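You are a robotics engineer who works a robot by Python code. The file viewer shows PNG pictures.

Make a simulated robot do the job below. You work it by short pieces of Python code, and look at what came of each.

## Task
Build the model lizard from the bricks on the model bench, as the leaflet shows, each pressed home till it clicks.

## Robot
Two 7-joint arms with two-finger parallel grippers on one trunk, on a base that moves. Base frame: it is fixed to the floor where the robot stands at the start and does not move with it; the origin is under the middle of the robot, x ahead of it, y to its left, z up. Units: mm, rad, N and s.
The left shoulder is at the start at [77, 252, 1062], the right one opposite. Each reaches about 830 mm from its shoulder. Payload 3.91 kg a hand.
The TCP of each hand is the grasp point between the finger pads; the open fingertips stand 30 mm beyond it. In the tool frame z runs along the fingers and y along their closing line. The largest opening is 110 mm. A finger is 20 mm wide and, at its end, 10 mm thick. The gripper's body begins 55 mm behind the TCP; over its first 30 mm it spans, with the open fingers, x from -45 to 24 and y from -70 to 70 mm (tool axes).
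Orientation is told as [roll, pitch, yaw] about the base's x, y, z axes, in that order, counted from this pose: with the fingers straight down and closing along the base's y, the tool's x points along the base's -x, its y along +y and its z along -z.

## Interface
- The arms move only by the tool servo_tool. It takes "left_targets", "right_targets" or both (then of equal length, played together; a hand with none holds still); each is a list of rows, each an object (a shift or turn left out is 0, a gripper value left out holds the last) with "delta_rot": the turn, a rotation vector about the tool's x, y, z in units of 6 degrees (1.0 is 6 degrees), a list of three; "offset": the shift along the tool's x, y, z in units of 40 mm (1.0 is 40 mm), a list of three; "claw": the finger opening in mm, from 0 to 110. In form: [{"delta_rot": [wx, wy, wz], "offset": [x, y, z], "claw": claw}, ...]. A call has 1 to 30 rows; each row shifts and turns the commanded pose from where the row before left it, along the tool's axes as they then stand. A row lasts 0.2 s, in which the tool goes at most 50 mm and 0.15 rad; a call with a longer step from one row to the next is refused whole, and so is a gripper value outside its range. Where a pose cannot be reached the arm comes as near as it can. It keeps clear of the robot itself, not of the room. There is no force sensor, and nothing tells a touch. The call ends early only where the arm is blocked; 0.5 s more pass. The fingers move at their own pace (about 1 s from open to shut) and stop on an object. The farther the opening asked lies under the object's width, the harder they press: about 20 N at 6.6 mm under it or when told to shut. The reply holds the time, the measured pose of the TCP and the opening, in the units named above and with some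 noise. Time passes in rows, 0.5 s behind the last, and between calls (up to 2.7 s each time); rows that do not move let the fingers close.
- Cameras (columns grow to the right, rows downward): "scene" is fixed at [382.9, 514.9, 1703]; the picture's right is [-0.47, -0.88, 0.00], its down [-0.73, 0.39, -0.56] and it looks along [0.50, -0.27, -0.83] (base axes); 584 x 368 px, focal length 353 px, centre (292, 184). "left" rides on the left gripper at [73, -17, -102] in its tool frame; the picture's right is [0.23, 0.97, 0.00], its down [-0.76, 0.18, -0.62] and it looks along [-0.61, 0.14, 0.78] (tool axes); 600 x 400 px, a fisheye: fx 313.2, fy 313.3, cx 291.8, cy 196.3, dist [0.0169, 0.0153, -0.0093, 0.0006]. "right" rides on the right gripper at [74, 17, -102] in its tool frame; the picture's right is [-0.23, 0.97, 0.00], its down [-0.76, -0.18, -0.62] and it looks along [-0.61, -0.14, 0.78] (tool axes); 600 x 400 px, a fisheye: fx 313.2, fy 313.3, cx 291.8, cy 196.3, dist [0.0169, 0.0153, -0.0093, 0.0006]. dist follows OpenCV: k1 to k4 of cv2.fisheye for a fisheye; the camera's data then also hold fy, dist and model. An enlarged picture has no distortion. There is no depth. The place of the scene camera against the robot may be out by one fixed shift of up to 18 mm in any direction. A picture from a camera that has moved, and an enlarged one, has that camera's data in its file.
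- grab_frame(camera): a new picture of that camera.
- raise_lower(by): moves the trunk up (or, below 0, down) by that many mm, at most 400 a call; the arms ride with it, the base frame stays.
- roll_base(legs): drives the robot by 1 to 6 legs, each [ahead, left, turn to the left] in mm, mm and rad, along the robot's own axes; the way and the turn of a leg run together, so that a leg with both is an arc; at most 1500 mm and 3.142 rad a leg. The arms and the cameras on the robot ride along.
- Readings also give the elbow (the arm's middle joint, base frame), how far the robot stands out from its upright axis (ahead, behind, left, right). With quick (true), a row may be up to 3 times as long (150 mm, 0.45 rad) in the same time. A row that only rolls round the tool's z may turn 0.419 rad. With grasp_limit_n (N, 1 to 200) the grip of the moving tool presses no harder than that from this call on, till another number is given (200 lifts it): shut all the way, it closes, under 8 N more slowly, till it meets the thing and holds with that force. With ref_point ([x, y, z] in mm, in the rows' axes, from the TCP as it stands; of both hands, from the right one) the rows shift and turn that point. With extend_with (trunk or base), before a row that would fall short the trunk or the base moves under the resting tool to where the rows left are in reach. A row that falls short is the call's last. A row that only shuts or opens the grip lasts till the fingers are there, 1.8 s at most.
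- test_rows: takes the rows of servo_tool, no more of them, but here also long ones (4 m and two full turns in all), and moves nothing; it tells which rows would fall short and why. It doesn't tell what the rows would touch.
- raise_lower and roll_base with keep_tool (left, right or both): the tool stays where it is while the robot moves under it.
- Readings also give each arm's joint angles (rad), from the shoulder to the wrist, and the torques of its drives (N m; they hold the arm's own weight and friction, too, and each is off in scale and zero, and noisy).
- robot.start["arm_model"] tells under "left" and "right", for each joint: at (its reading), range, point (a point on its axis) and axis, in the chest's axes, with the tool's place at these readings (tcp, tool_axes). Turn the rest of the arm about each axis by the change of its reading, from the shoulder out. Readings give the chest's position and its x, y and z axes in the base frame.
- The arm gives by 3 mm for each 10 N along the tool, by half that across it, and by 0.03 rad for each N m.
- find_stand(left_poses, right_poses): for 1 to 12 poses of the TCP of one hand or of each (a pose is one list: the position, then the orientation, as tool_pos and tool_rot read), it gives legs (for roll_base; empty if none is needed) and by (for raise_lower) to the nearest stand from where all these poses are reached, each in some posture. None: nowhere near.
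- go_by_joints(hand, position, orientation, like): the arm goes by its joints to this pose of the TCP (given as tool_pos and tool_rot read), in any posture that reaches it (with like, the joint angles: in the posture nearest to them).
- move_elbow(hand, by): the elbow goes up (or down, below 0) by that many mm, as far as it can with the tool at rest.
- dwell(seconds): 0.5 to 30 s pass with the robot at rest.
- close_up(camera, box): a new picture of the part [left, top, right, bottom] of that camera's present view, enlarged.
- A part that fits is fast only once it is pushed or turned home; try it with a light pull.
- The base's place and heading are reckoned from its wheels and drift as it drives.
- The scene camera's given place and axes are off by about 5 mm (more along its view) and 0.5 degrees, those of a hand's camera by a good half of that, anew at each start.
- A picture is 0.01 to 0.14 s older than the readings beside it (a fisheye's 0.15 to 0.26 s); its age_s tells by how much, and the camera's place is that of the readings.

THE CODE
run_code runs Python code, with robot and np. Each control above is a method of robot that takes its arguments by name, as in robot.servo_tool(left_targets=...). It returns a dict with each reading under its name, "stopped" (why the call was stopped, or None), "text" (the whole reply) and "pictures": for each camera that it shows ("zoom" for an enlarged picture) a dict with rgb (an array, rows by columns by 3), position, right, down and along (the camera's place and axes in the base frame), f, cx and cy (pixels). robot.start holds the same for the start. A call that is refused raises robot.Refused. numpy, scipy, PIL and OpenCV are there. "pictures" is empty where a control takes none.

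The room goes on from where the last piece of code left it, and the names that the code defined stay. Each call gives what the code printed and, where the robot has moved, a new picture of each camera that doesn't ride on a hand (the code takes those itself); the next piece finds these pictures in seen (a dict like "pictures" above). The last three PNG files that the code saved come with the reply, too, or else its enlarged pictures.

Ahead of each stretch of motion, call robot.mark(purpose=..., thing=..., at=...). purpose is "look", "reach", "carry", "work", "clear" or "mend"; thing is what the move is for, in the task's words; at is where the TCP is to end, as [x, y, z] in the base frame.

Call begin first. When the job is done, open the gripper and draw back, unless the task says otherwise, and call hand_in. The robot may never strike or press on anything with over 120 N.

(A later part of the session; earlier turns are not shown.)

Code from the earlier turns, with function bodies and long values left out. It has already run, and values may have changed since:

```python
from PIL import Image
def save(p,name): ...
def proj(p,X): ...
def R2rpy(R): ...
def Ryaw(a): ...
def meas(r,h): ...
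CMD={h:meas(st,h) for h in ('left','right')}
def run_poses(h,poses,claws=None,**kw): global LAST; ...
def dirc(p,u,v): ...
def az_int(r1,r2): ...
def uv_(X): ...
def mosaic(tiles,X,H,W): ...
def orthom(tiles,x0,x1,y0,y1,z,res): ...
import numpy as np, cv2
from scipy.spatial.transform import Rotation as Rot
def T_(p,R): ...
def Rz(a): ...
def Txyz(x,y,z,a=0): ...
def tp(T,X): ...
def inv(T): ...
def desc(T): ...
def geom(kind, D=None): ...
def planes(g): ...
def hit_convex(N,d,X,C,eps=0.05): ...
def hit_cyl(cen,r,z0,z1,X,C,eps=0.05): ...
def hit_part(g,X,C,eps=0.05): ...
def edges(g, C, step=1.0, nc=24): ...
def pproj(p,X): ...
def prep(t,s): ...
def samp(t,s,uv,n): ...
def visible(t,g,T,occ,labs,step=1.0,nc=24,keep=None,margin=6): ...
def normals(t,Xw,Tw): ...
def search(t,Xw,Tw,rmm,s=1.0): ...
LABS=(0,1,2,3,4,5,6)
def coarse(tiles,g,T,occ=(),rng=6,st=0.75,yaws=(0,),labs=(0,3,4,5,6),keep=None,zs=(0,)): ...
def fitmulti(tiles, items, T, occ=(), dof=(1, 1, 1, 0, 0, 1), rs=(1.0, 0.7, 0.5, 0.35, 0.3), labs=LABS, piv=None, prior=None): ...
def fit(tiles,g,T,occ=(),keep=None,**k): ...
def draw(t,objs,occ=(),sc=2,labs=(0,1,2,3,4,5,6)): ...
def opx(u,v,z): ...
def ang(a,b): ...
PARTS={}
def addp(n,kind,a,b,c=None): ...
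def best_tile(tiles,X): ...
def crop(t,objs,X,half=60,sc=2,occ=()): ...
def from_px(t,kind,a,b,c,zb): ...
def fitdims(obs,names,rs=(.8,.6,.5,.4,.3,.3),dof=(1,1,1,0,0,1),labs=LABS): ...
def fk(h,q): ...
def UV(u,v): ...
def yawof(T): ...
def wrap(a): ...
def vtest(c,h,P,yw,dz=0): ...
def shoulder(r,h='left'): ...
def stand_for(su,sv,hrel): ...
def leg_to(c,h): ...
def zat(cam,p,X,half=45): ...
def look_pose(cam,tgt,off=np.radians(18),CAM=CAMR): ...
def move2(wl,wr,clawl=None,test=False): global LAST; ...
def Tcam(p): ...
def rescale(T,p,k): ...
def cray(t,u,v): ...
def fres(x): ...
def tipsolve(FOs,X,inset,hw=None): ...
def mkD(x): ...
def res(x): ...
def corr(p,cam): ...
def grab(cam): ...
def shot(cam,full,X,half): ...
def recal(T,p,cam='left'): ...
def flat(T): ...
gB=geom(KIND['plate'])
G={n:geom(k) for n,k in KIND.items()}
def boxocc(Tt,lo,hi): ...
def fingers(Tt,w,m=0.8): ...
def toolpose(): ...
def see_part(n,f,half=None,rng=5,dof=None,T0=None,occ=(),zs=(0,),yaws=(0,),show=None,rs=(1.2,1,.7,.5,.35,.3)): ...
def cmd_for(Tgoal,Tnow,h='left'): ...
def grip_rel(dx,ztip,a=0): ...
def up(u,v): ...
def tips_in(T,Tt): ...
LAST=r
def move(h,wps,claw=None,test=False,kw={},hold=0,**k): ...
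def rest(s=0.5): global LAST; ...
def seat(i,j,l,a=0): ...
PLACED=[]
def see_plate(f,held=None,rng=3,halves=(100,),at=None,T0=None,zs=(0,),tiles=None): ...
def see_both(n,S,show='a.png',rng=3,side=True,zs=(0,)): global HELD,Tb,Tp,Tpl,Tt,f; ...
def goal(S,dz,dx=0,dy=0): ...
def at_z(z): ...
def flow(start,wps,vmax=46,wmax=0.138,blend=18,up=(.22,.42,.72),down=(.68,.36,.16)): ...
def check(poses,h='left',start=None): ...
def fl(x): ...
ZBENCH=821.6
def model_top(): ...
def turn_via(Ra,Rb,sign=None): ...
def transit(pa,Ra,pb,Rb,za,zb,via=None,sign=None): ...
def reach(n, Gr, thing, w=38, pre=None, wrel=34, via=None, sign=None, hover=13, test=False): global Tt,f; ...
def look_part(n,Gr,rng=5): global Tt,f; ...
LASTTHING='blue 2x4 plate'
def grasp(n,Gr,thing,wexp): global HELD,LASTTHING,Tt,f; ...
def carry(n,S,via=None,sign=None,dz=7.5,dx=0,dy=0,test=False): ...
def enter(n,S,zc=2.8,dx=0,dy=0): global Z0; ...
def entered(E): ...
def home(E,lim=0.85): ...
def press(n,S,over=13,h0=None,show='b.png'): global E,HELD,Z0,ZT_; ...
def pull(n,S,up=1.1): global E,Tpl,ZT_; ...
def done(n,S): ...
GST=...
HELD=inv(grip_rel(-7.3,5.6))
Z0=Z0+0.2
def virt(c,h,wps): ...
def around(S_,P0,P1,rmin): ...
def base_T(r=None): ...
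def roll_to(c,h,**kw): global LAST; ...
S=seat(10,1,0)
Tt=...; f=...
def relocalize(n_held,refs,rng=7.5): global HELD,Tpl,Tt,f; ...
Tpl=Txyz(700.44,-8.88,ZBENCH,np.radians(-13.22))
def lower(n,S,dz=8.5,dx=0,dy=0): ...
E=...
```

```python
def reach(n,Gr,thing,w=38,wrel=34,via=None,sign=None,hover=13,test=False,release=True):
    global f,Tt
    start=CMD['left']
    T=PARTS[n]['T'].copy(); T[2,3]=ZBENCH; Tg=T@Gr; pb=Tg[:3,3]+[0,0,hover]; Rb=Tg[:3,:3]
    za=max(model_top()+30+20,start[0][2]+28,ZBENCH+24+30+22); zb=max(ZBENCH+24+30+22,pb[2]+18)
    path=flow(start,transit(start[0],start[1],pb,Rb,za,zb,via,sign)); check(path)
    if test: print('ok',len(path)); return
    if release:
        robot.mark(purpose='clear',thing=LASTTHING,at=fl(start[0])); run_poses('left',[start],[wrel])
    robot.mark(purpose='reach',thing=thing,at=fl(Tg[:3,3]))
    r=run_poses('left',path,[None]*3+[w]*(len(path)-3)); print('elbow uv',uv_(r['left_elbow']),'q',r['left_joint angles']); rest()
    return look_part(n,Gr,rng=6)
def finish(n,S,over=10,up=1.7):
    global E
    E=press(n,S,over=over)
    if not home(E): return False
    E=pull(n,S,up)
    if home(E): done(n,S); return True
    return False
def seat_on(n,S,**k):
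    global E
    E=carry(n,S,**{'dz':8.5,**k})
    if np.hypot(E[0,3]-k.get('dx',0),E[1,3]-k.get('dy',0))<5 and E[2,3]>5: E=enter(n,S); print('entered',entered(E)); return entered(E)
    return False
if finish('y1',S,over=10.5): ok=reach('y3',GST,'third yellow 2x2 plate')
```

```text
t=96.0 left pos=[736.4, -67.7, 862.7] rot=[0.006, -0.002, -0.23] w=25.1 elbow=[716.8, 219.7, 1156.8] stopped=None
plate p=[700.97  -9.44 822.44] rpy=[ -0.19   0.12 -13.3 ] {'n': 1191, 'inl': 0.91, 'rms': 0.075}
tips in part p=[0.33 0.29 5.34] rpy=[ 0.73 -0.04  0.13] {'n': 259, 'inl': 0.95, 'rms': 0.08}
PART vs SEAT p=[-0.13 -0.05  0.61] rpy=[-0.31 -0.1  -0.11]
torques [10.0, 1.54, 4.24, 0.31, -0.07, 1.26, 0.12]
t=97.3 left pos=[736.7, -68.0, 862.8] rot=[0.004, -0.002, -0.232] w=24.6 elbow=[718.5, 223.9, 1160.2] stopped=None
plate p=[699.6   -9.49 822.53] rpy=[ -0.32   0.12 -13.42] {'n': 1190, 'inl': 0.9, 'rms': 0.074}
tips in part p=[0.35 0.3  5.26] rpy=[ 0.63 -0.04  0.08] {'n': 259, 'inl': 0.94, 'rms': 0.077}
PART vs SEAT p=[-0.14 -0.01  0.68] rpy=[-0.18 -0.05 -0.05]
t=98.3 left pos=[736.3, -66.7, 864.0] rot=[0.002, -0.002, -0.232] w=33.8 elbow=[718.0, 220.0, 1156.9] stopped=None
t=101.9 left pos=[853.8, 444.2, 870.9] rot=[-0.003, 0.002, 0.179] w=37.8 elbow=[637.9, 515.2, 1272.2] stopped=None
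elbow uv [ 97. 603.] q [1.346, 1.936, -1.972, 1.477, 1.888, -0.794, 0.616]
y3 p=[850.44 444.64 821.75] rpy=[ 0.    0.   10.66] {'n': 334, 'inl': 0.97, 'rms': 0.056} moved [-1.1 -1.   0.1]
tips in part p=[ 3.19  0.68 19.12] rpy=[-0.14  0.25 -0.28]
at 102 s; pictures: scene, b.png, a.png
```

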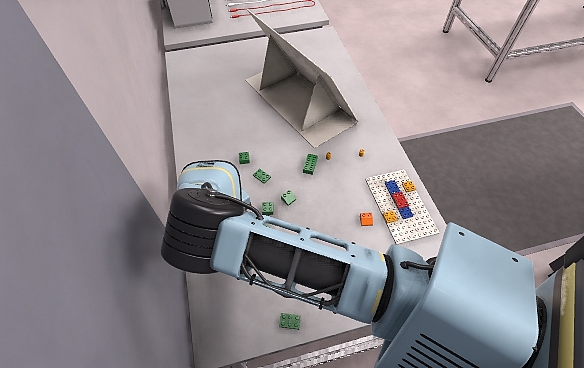

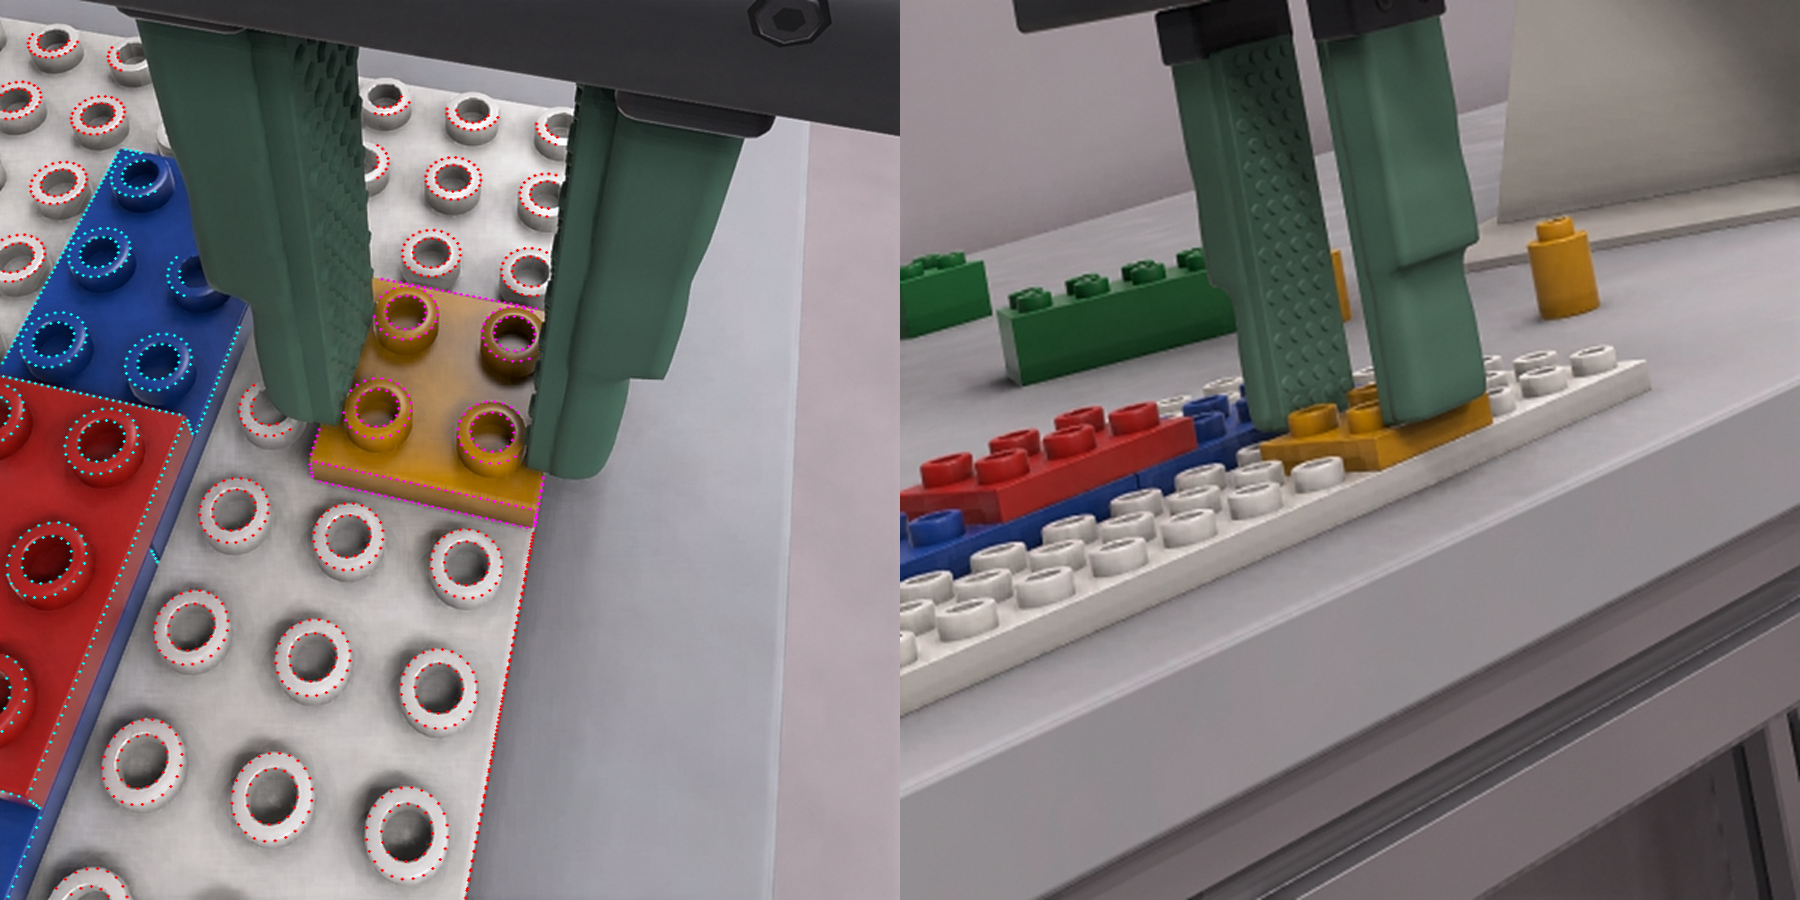

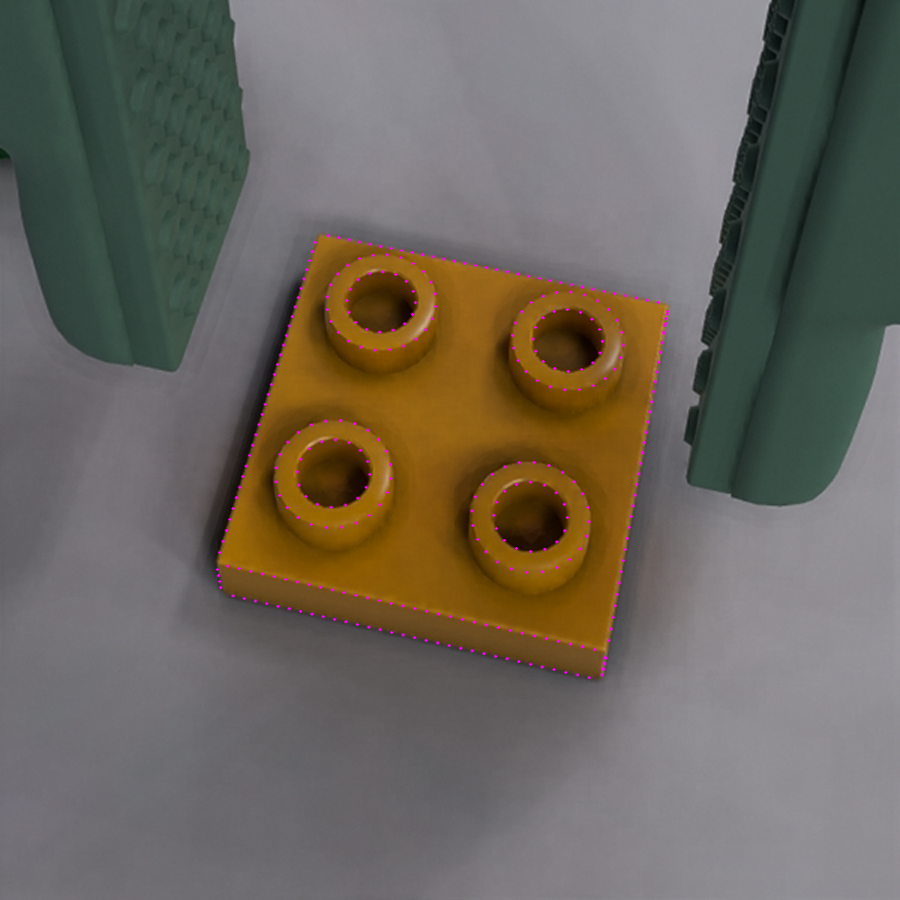

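```python
def inspect(names=None,held=None):
    oc=fingers(f['tool'],LAST['left_gripper_width'])+([(G[held],Tp,-0.6)] if held else [])
    for m,Sm in PLACED:
        if names and m not in names: continue
        T0=Tb@Sm; g=G[m]; X=tp(T0,[0,0,g['H']]); u,v=proj(f,X)[0]
        if not(10<u<590 and 5<v<300): continue
        t=shot('left',f,X,float(np.clip(330*(np.hypot(g['hx'],g['hy'])+30)/np.linalg.norm(X-f['position']),35,130)))
        o2=oc+[(G[k],Tb@Sk) for k,Sk in PLACED if k!=m]
        if len(visible(t,g,T0,o2+[(gB,Tb)],LABS)[0])<90: continue
        try:
            Tl,ql=fit([t],gB,Tb,oc+[(G[k],Tb@Sk) for k,Sk in PLACED],dof=(1,)*6,rs=(.5,.35,.3),labs=(0,3,4,5,6),piv=Sm[:3,3])
            T,q=fit([t],g,T0,o2+[(gB,Tb)],dof=(1,1,1,1,1,int(g['t']!='round')),rs=(.7,.5,.35,.3),labs=(0,1,3,4,5,6))
            print('  ',m,desc(Txyz(0,0,.3)@inv(Tl@Sm)@T),q,ql['n'])
        except Exception as e: print('  ',m,'not seen')
S=seat(5,1,0)
if grasp('y3',GST,'third yellow 2x2 plate',24.8):
    ok=seat_on('y3',S); inspect(held='y3')
```

```text
t=103.6 left pos=[850.8, 443.2, 857.3] rot=[0.001, -0.006, 0.19] w=24.9 elbow=[641.9, 510.7, 1267.6] stopped=None
tips in part p=[0.22 0.3  6.75] rpy=[ 0.47 -0.05  0.23] {'n': 262, 'inl': 0.95, 'rms': 0.06}
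t=107.2 left pos=[656.6, -51.9, 872.4] rot=[0.009, -0.006, -0.233] w=24.9 elbow=[720.7, 236.2, 1154.1] stopped=None
q [1.361, 0.96, -1.553, 1.751, 1.262, -1.304, 1.66]
plate p=[700.2   -8.65 822.41] rpy=[ -0.19   0.07 -13.35] {'n': 1270, 'inl': 0.92, 'rms': 0.07}
tips in part p=[0.3  0.21 6.62] rpy=[0.42 0.28 0.27] {'n': 262, 'inl': 0.94, 'rms': 0.08}
PART vs SEAT p=[-1.16 -2.24  8.01] rpy=[ 0.16 -0.66 -0.36]
t=108.5 left pos=[658.0, -49.4, 868.2] rot=[0.001, 0.005, -0.225] w=24.9 elbow=[720.3, 236.5, 1153.1] stopped=None
plate p=[699.92  -8.96 822.14] rpy=[ -0.15   0.07 -13.31] {'n': 1282, 'inl': 0.93, 'rms': 0.066}
tips in part p=[0.28 0.2  6.65] rpy=[0.35 0.33 0.27] {'n': 262, 'inl': 0.93, 'rms': 0.076}
PART vs SEAT p=[-0.38  1.03  4.53] rpy=[-0.22 -0.12  0.18]
entered False
   blue1 p=[-0.09 -0.16  0.59] rpy=[-0.21 -0.09 -0.01] {'n': 213, 'inl': 0.87, 'rms': 0.077} 1499
   y4 p=[0.12 0.15 0.02] rpy=[-0.09  0.17  0.09] {'n': 292, 'inl': 0.88, 'rms': 0.057} 1019
at 109 s; pictures: scene, b.png, a.png
```

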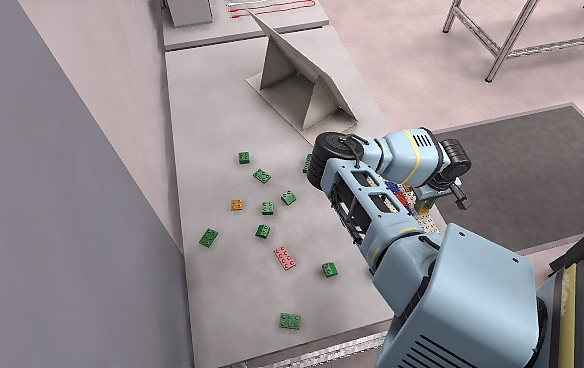

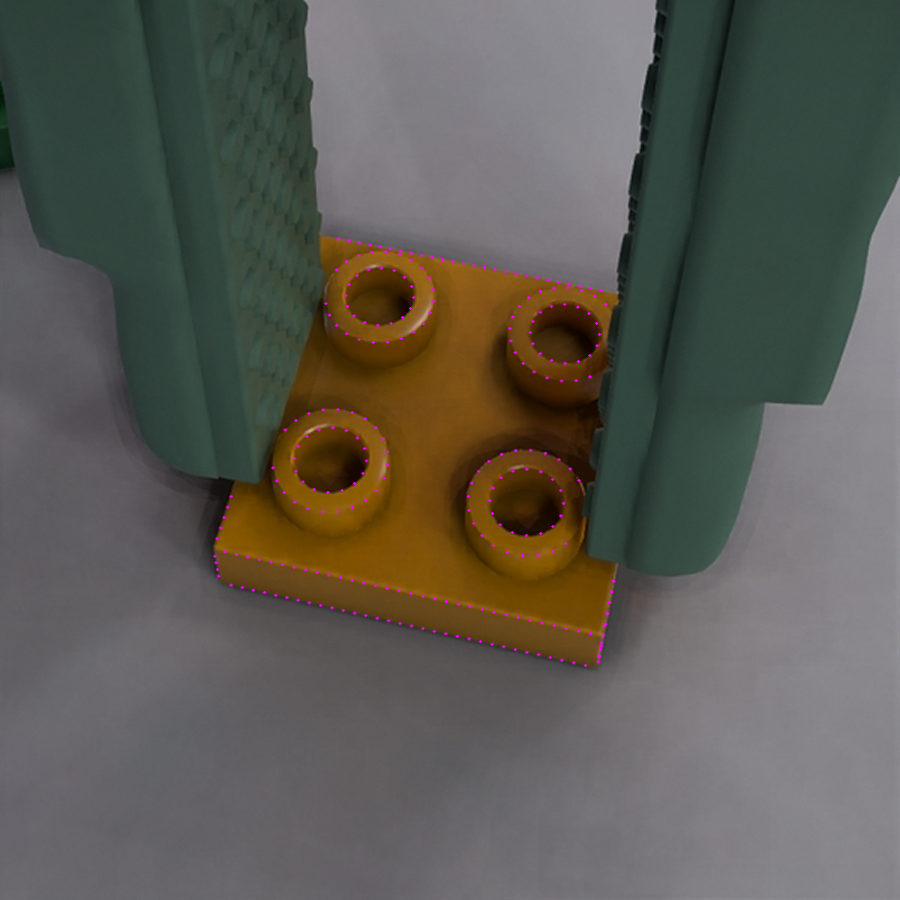

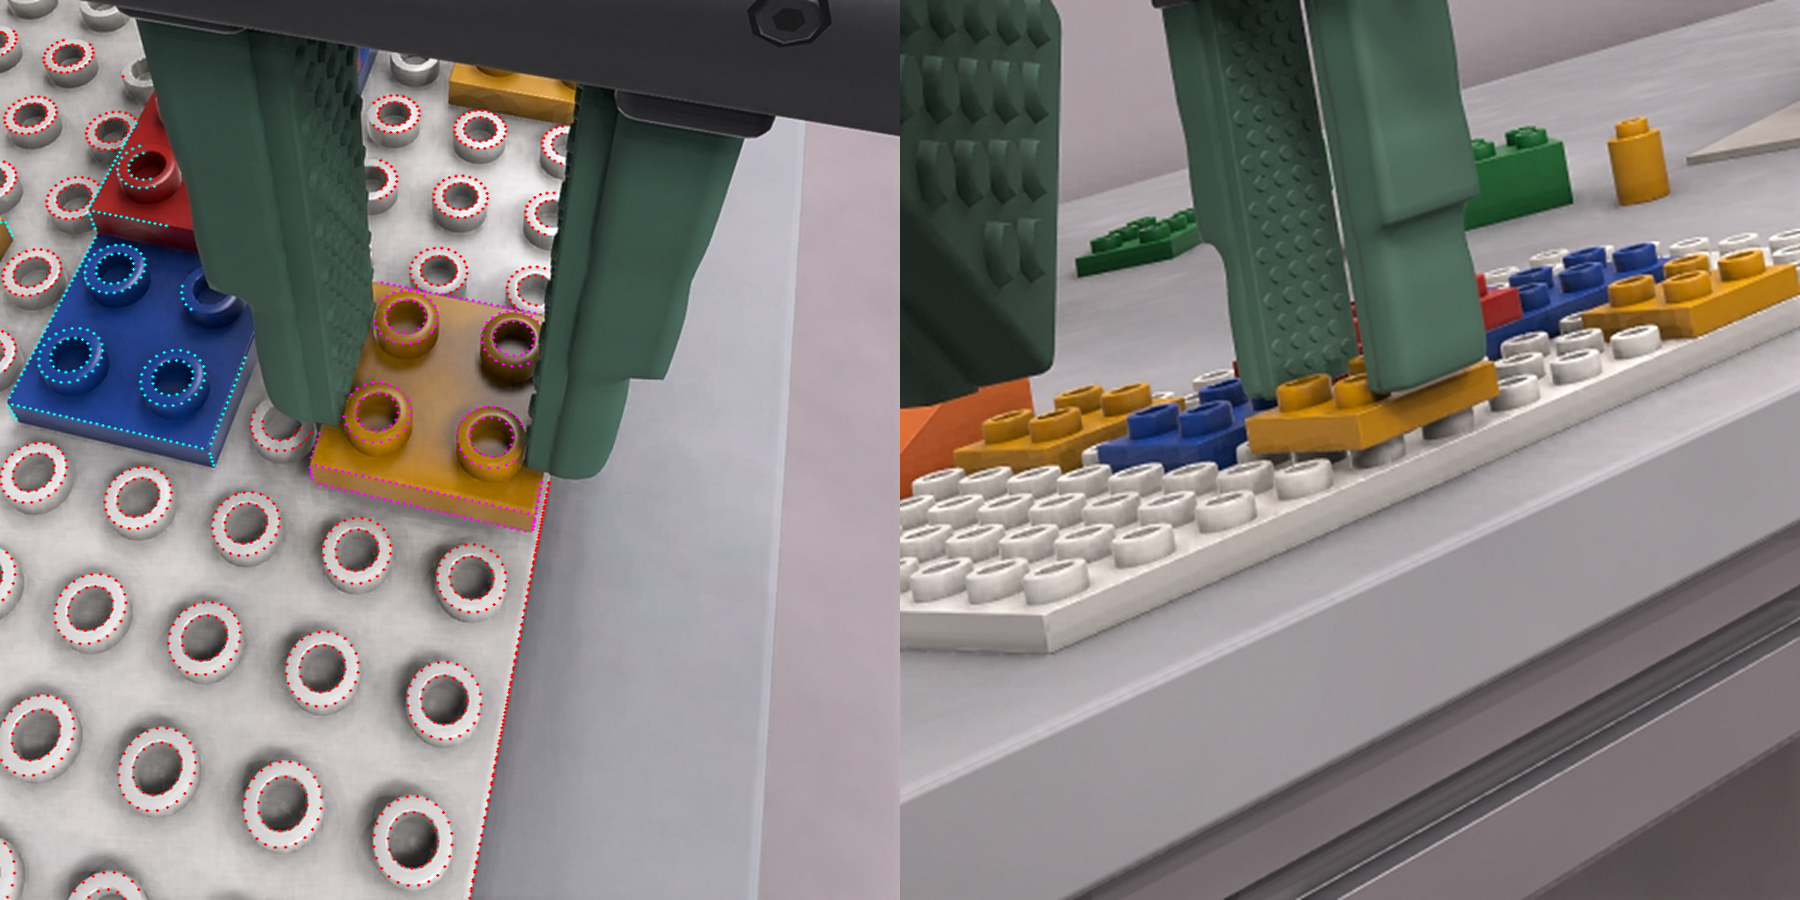

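```python
def retry(n,S,gain=1.0,zl=5.3):
    global E
    p,R=goal(S,E[2,3]); p0=CMD['left'][0]; p=p0+(p-p0)*gain
    robot.mark(purpose='mend',thing=LASTTHING,at=fl(np.r_[p[:2],Z0+2.8]))
    run_poses('left',[(np.r_[(p[:2]+p0[:2])/2,Z0+zl],R),(np.r_[p[:2],Z0+zl-.3],R),(np.r_[p[:2],Z0+2.8],R)]); rest(); E=see_both(n,S,rng=1.5); print('entered',entered(E)); return entered(E)
ok=retry('y3',S)
```

```text
t=109.9 left pos=[657.1, -50.3, 866.4] rot=[0.012, 0.01, -0.225] w=24.9 elbow=[719.2, 235.1, 1151.5] stopped=None
plate p=[699.55  -9.51 822.7 ] rpy=[ -0.11   0.13 -13.4 ] {'n': 1235, 'inl': 0.92, 'rms': 0.068}
tips in part p=[0.26 0.19 6.66] rpy=[0.33 0.38 0.23] {'n': 262, 'inl': 0.91, 'rms': 0.082}
PART vs SEAT p=[0.15 0.13 3.73] rpy=[0.4  0.11 0.24]
entered True
at 110 s; pictures: scene, a.png
```

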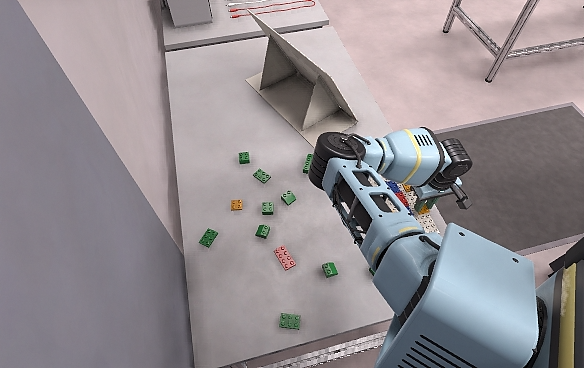

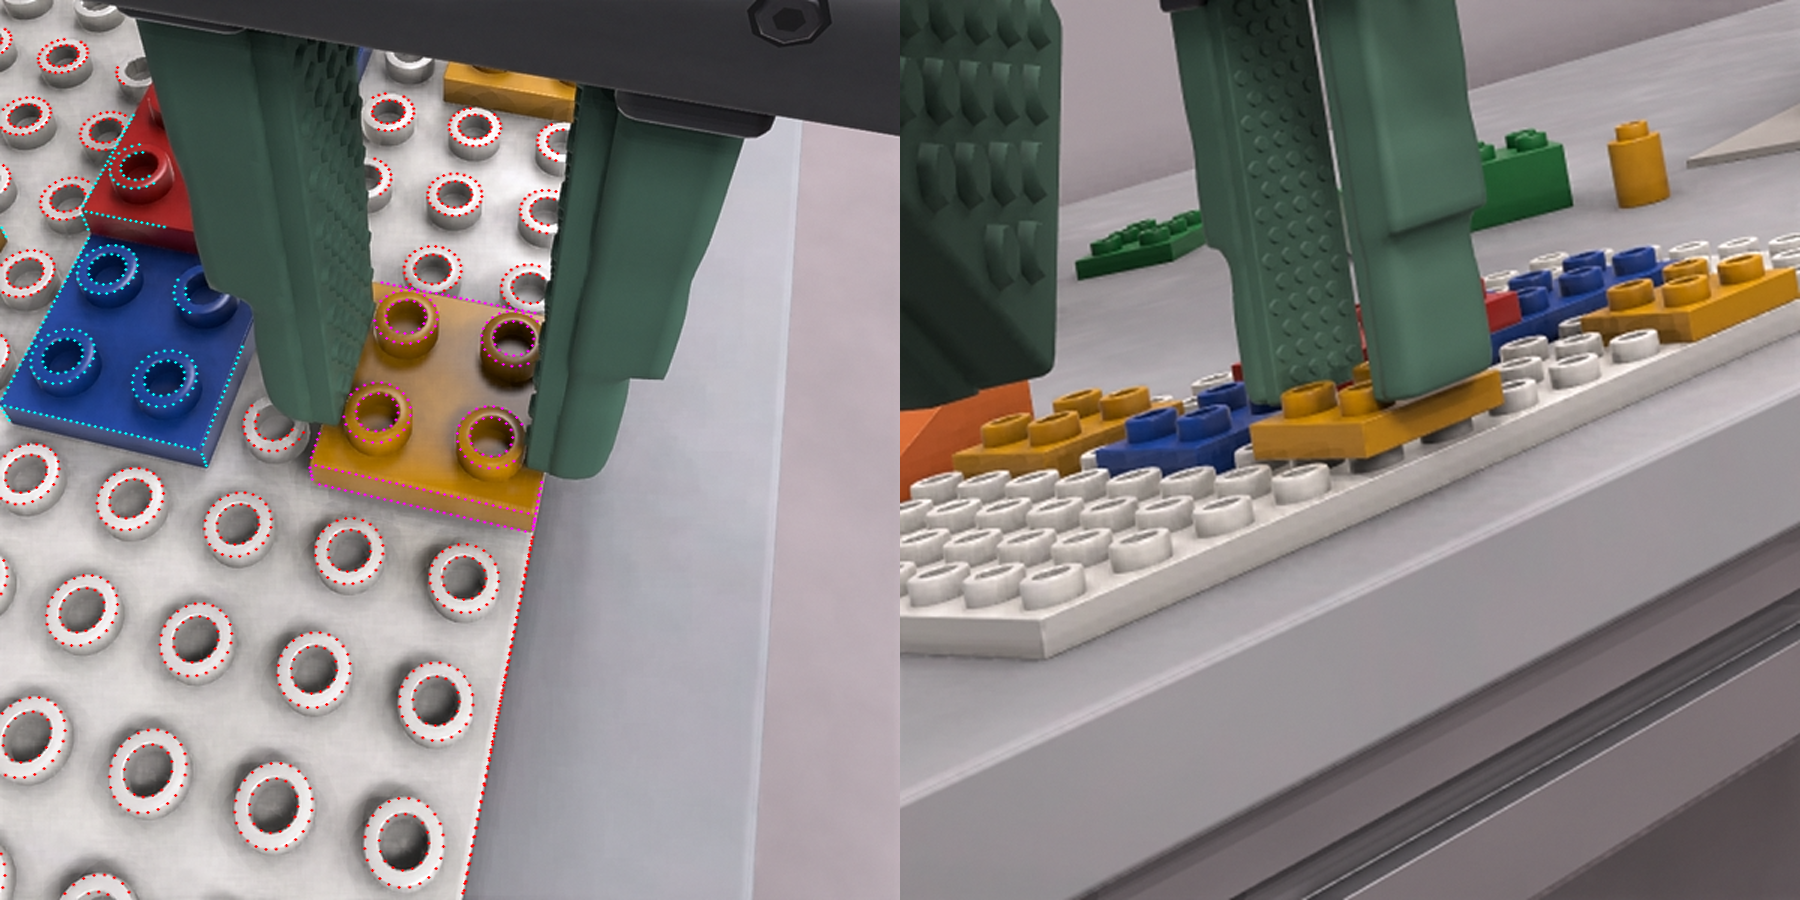

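```python
def goal(S,dz,dx=0,dy=0):
    Ecur=inv(Tb@S)@Tp; rv=Rot.from_matrix(Ecur[:3,:3]).as_rotvec().copy()
    keep=rv.copy()
    if np.hypot(*rv[:2])>np.radians(0.9): keep[:2]=0
    if abs(rv[2])>np.radians(0.25) and abs(G_round(S))==0: keep[2]=0
    return cmd_for(Tb@S@T_([dx,dy,dz],Rot.from_rotvec(keep).as_matrix())@inv(HELD),Tt)
def G_round(S): return 0
def enter(n,S,zc=2.8,dx=0,dy=0):
    global Z0,E
    if np.hypot(E[0,3]-dx,E[1,3]-dy)>0.9 and E[2,3]>6.6:
        p,R=goal(S,min(E[2,3]-1,6.6),dx,dy); robot.mark(purpose='carry',thing=LASTTHING,at=fl(p))
        run_poses('left',[(p,R)]); rest(); E=see_both(n,S,rng=2,show=None)
    z=max(E[2,3],5.2); pa,R=goal(S,(z+5.4)/2,dx,dy); pb,_=goal(S,5.0,dx,dy); pc,_=goal(S,zc,dx,dy); Z0=pc[2]-zc
    robot.mark(purpose='work',thing=LASTTHING,at=fl(goal(S,0)[0]))
    run_poses('left',[(pa,R),(pb,R),(pc,R)]); rest(); return see_both(n,S,rng=1.5)
if finish('y3',S,over=10.5,up=2.0): ok=reach('y2',GST,'fourth yellow 2x2 plate')
```

```text
t=111.4 left pos=[657.6, -50.1, 862.5] rot=[0.01, 0.005, -0.229] w=25.0 elbow=[719.8, 235.4, 1152.1] stopped=None
plate p=[699.33 -10.05 821.83] rpy=[ -0.15   0.13 -13.43] {'n': 1154, 'inl': 0.92, 'rms': 0.069}
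tips in part p=[0.57 0.3  4.85] rpy=[0.93 0.21 0.3 ] {'n': 258, 'inl': 0.95, 'rms': 0.078}
PART vs SEAT p=[-0.2   0.    0.75] rpy=[-0.17  0.13  0.16]
torques [8.16, 2.51, 3.23, -0.94, -0.22, 1.14, 0.17]
t=112.8 left pos=[657.6, -49.6, 864.3] rot=[0.008, 0.011, -0.226] w=24.6 elbow=[717.5, 234.3, 1149.8] stopped=None
plate p=[699.91  -8.89 822.73] rpy=[ -0.4    0.35 -13.25] {'n': 1154, 'inl': 0.92, 'rms': 0.067}
tips in part p=[0.5  0.38 5.04] rpy=[1.17 0.26 0.39] {'n': 258, 'inl': 0.95, 'rms': 0.075}
PART vs SEAT p=[-0.12 -0.06  0.59] rpy=[-0.34 -0.    0.05]
t=113.8 left pos=[657.4, -49.5, 864.5] rot=[0.008, 0.009, -0.226] w=33.7 elbow=[717.5, 234.3, 1149.8] stopped=None
t=117.4 left pos=[929.9, 408.5, 871.4] rot=[-0.002, -0.004, -0.423] w=37.7 elbow=[686.0, 459.9, 1241.7] stopped=None
elbow uv [157. 560.] q [1.246, 1.712, -1.827, 1.143, 2.056, -0.899, -0.113]
y2 p=[925.11 406.87 823.31] rpy=[  0.     0.   -24.28] {'n': 329, 'inl': 0.95, 'rms': 0.069} moved [-2.  -1.3  1.7]
tips in part p=[ 3.42  3.18 20.3 ] rpy=[-0.07  0.   -0.  ]
at 118 s; pictures: scene, b.png, a.png
```

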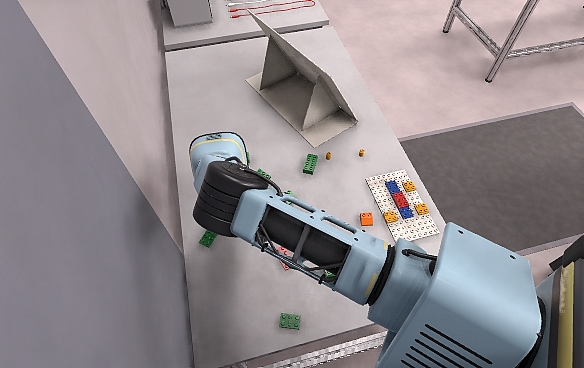

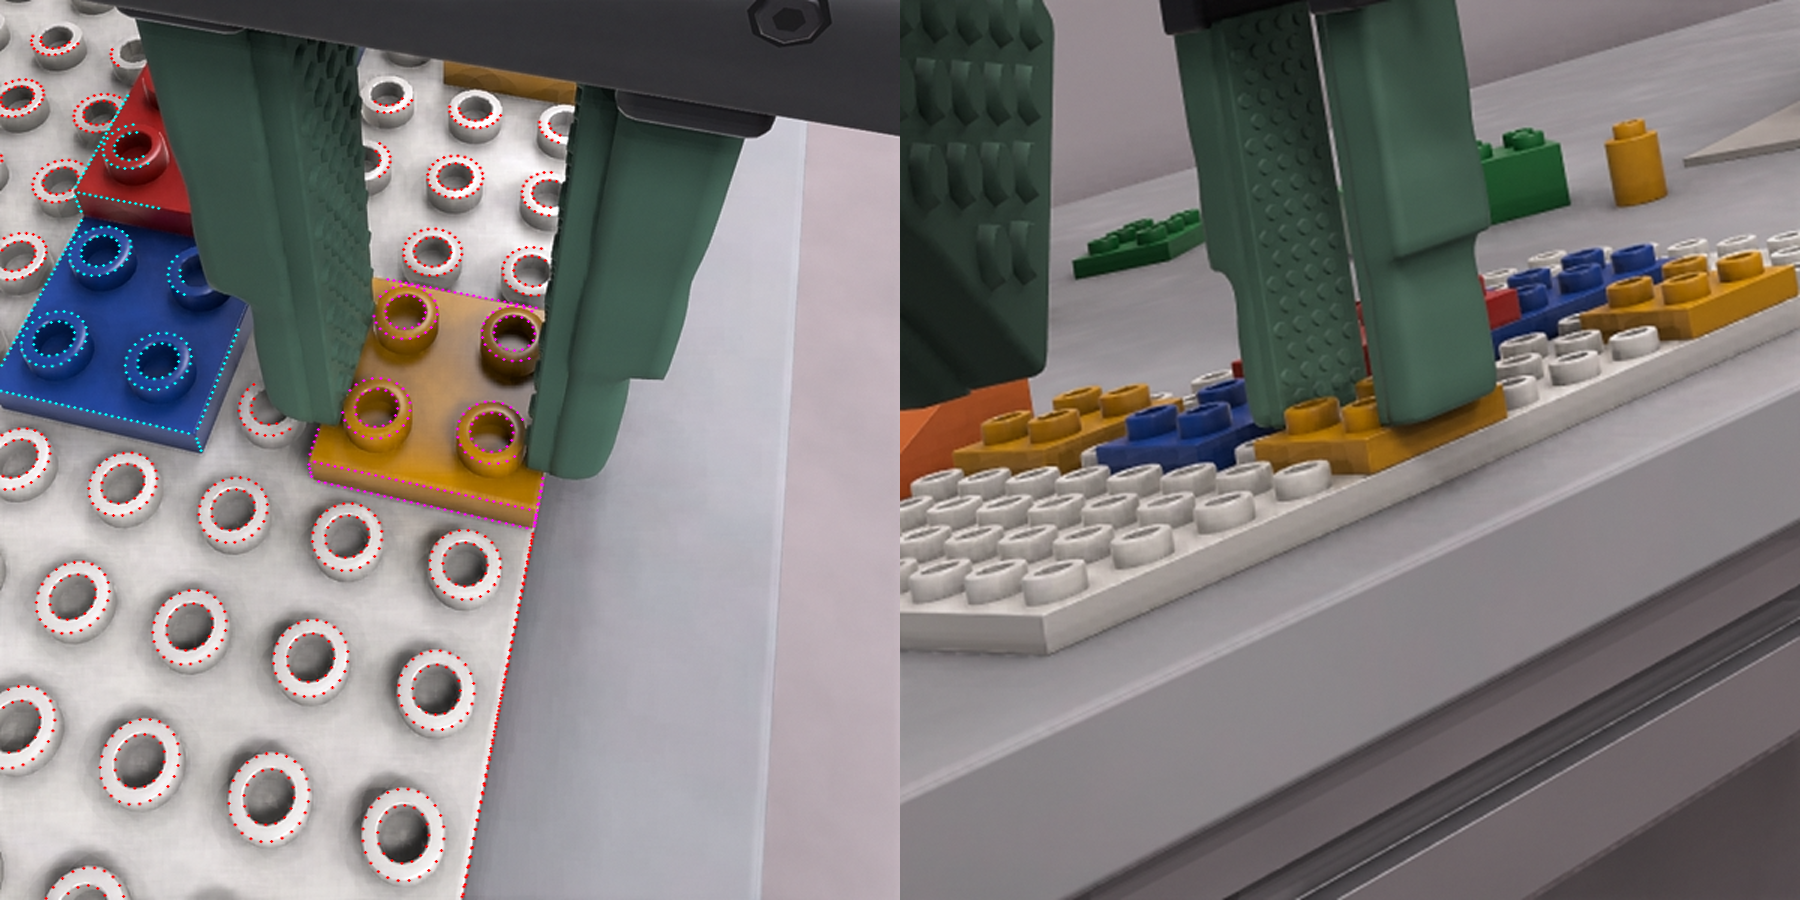

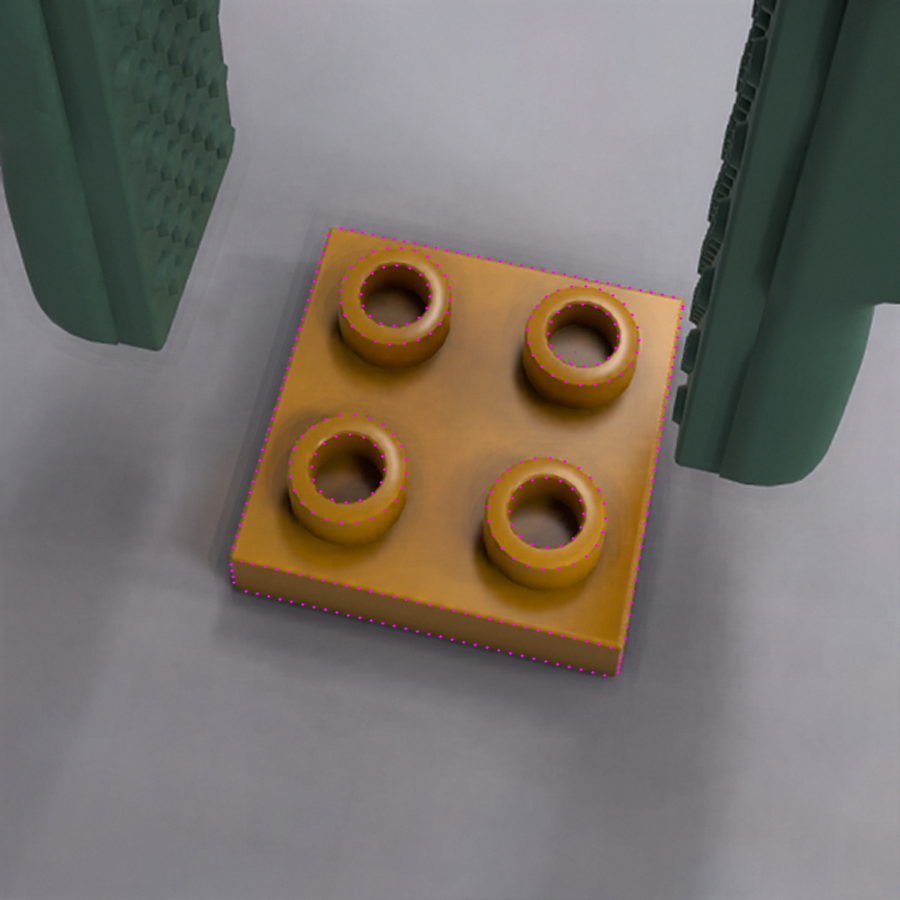

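```python
S=seat(10,7,0)
if grasp('y2',GST,'fourth yellow 2x2 plate',24.8):
    ok=seat_on('y2',S); inspect(held='y2')
```

```text
t=119.0 left pos=[926.2, 407.6, 858.4] rot=[-0.002, -0.002, -0.423] w=24.6 elbow=[687.8, 453.4, 1235.6] stopped=None
tips in part p=[-0.44  0.19  5.86] rpy=[ 0.36 -0.02  0.17] {'n': 256, 'inl': 0.93, 'rms': 0.074}
t=122.2 left pos=[755.7, 26.0, 872.3] rot=[0.006, 0.001, -0.229] w=24.6 elbow=[729.8, 310.7, 1178.8] stopped=None
q [1.342, 1.201, -1.541, 1.682, 1.358, -1.213, 1.349]
plate p=[699.02  -9.07 823.78] rpy=[ -0.12   0.16 -13.36] {'n': 1336, 'inl': 0.88, 'rms': 0.077}
tips in part p=[-0.57  0.23  6.29] rpy=[0.25 0.43 0.14] {'n': 256, 'inl': 0.91, 'rms': 0.077}
PART vs SEAT p=[-0.64  0.46  8.39] rpy=[ 0.33 -0.54 -0.03]
t=123.4 left pos=[756.7, 25.9, 867.7] rot=[0.006, -0.001, -0.229] w=24.6 elbow=[728.3, 308.9, 1173.9] stopped=None
plate p=[698.68  -8.86 821.54] rpy=[ -0.14   0.22 -13.37] {'n': 1279, 'inl': 0.9, 'rms': 0.077}
tips in part p=[-0.54  0.23  6.16] rpy=[0.26 0.42 0.13] {'n': 257, 'inl': 0.93, 'rms': 0.077}
PART vs SEAT p=[-0.52 -0.19  4.21] rpy=[ 0.33 -0.66  0.03]
entered False
   blue1 p=[-0.4   0.2   0.65] rpy=[ 0.81  2.2  -0.41] {'n': 101, 'inl': 0.89, 'rms': 0.079} 1656
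   blue2 p=[ 0.61 -0.23 -0.51] rpy=[ 0.49 -0.31  0.19] {'n': 317, 'inl': 0.82, 'rms': 0.081} 1595
   red23 p=[0.03 0.07 0.54] rpy=[0.38 0.02 0.03] {'n': 412, 'inl': 0.83, 'rms': 0.088} 1633
   y1 p=[ 0.19 -0.15  0.01] rpy=[ 0.27 -0.2   0.06] {'n': 300, 'inl': 0.88, 'rms': 0.067} 1003
at 124 s; pictures: scene, b.png, a.png
```

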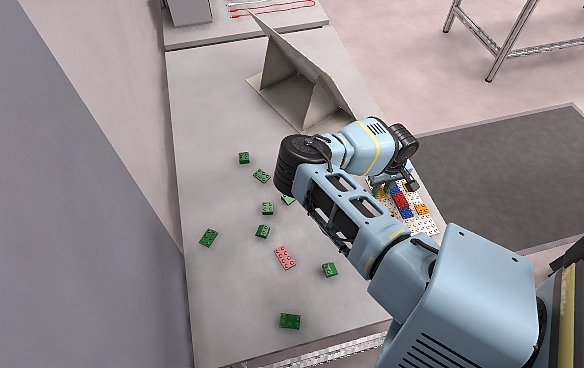

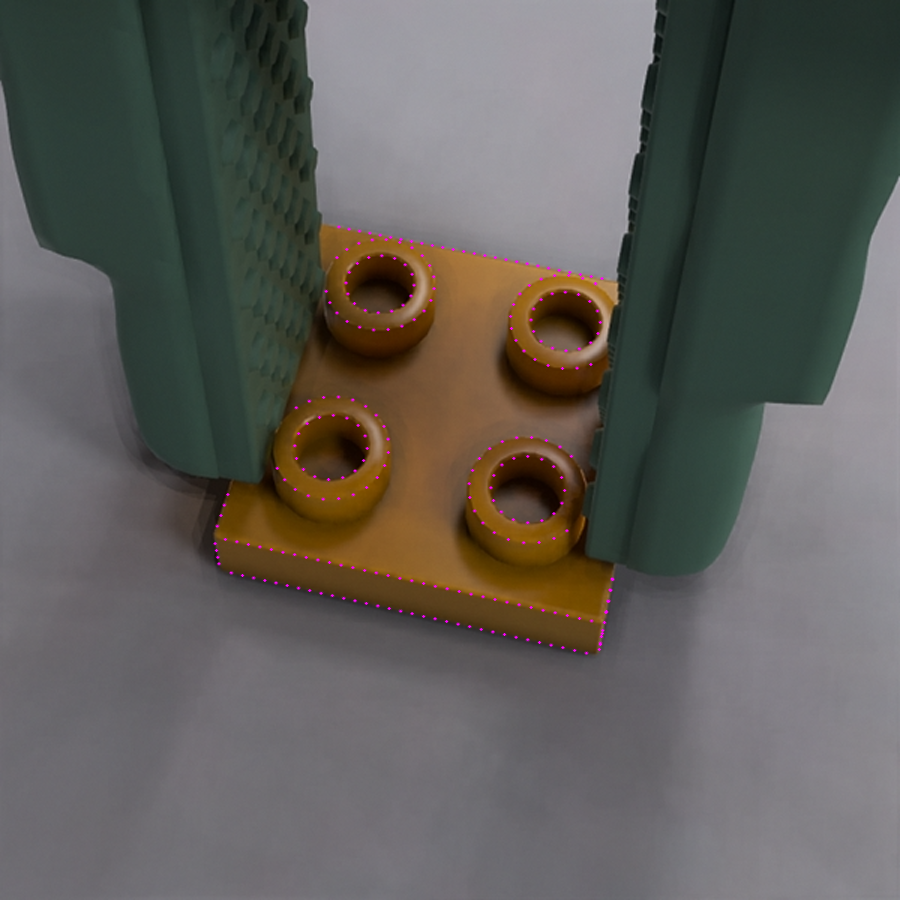

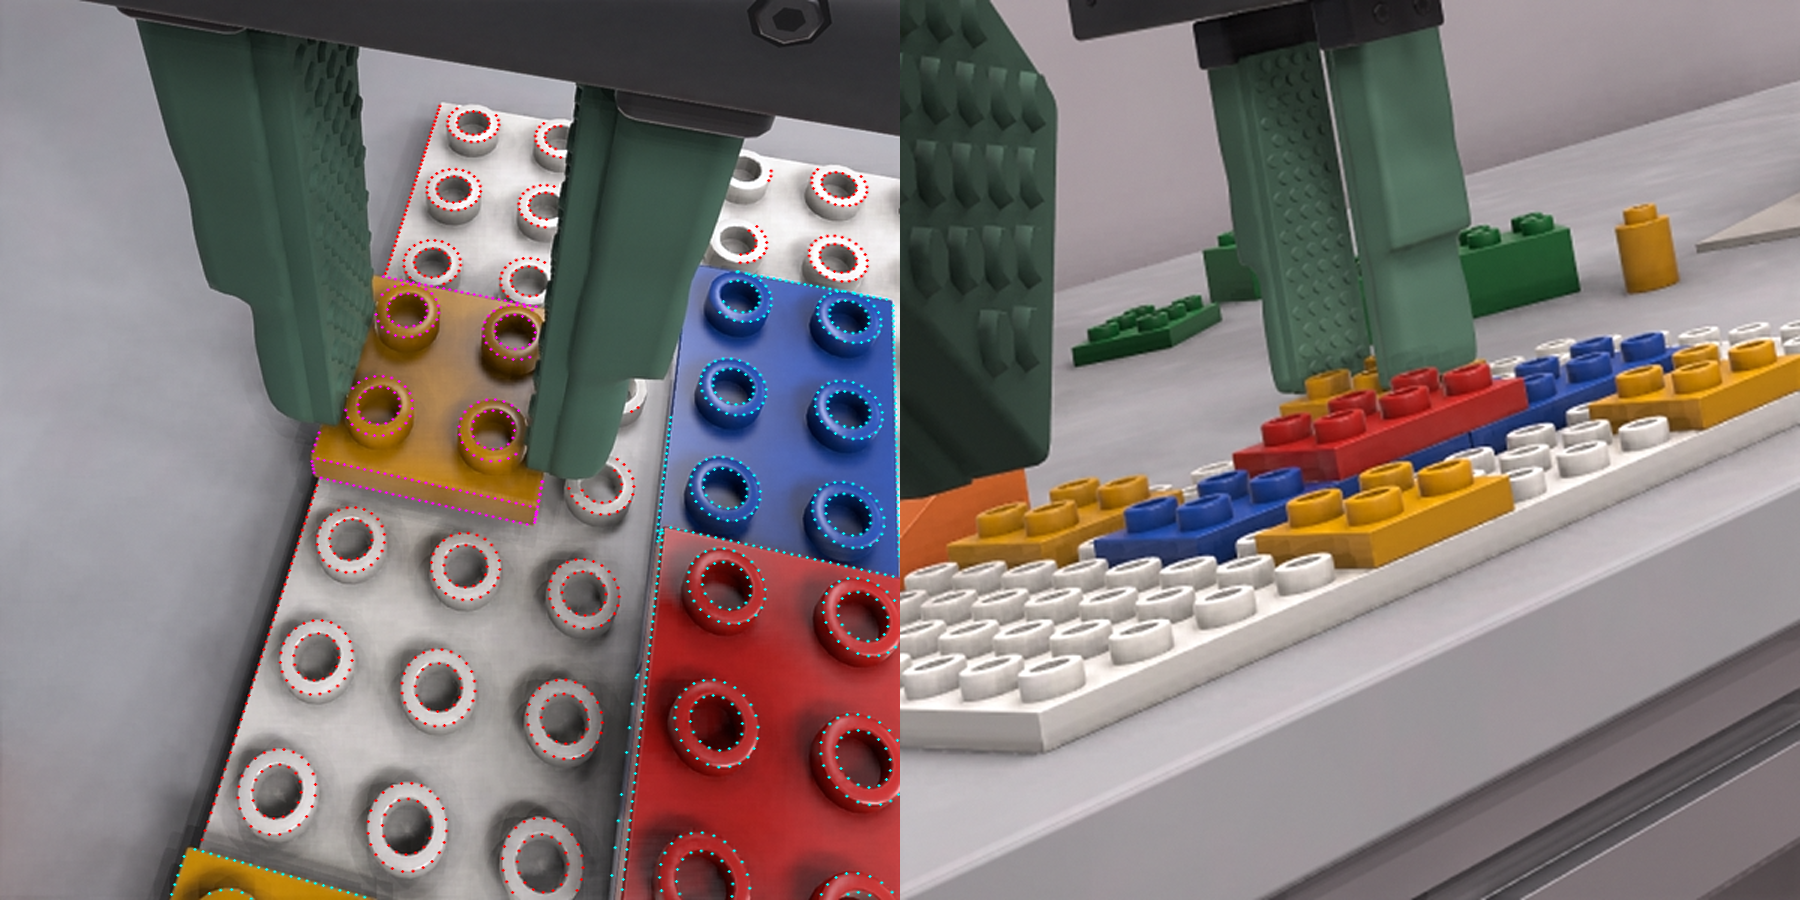

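```python
def nudge(n,S,zc=1.8,gain=1.3):
    global E
    p,R=goal(S,E[2,3]); p0=CMD['left'][0]; p=p0+(p-p0)*gain
    robot.mark(purpose='work',thing=LASTTHING,at=fl(np.r_[p[:2],Z0]))
    run_poses('left',[(np.r_[p[:2],p0[2]],R),(np.r_[p[:2],Z0+zc],R)]); rest(); E=see_both(n,S,rng=1.5); print('entered',entered(E)); return entered(E)
ok=nudge('y2',S)
if ok: print(finish('y2',S,over=10.5,up=2.0))
```

```text
t=124.5 left pos=[756.6, 24.5, 865.9] rot=[0.007, -0.001, -0.231] w=24.6 elbow=[728.3, 308.9, 1173.9] stopped=None
plate p=[699.81  -9.57 822.9 ] rpy=[ -0.21   0.17 -13.34] {'n': 1257, 'inl': 0.9, 'rms': 0.078}
tips in part p=[-0.53  0.24  6.14] rpy=[0.24 0.46 0.14] {'n': 256, 'inl': 0.93, 'rms': 0.076}
PART vs SEAT p=[0.24 0.01 3.13] rpy=[ 0.39 -0.6  -0.01]
entered True
t=126.1 left pos=[756.1, 25.4, 863.0] rot=[0.004, -0.004, -0.231] w=25.2 elbow=[729.5, 306.7, 1171.7] stopped=None
plate p=[699.89  -9.55 823.91] rpy=[ -0.23   0.33 -13.38] {'n': 1193, 'inl': 0.9, 'rms': 0.074}
tips in part p=[-0.27  0.26  5.  ] rpy=[ 0.49 -0.04  0.31] {'n': 261, 'inl': 0.92, 'rms': 0.075}
PART vs SEAT p=[ 0.01 -0.04  0.34] rpy=[ 0.04 -0.26 -0.12]
torques [5.78, 3.41, 1.86, -1.13, -0.23, 1.06, 0.09]
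t=127.4 left pos=[757.7, 26.2, 864.2] rot=[0.006, -0.003, -0.231] w=25.1 elbow=[728.3, 306.7, 1175.5] stopped=None
plate p=[698.41 -10.12 824.2 ] rpy=[  0.08   0.09 -13.45] {'n': 1189, 'inl': 0.9, 'rms': 0.074}
tips in part p=[-0.31  0.27  5.1 ] rpy=[ 0.26 -0.01  0.22] {'n': 261, 'inl': 0.93, 'rms': 0.069}
PART vs SEAT p=[0.05 0.01 0.27] rpy=[ 0.09 -0.08 -0.04]
True
at 128 s; pictures: scene, b.png, a.png
```

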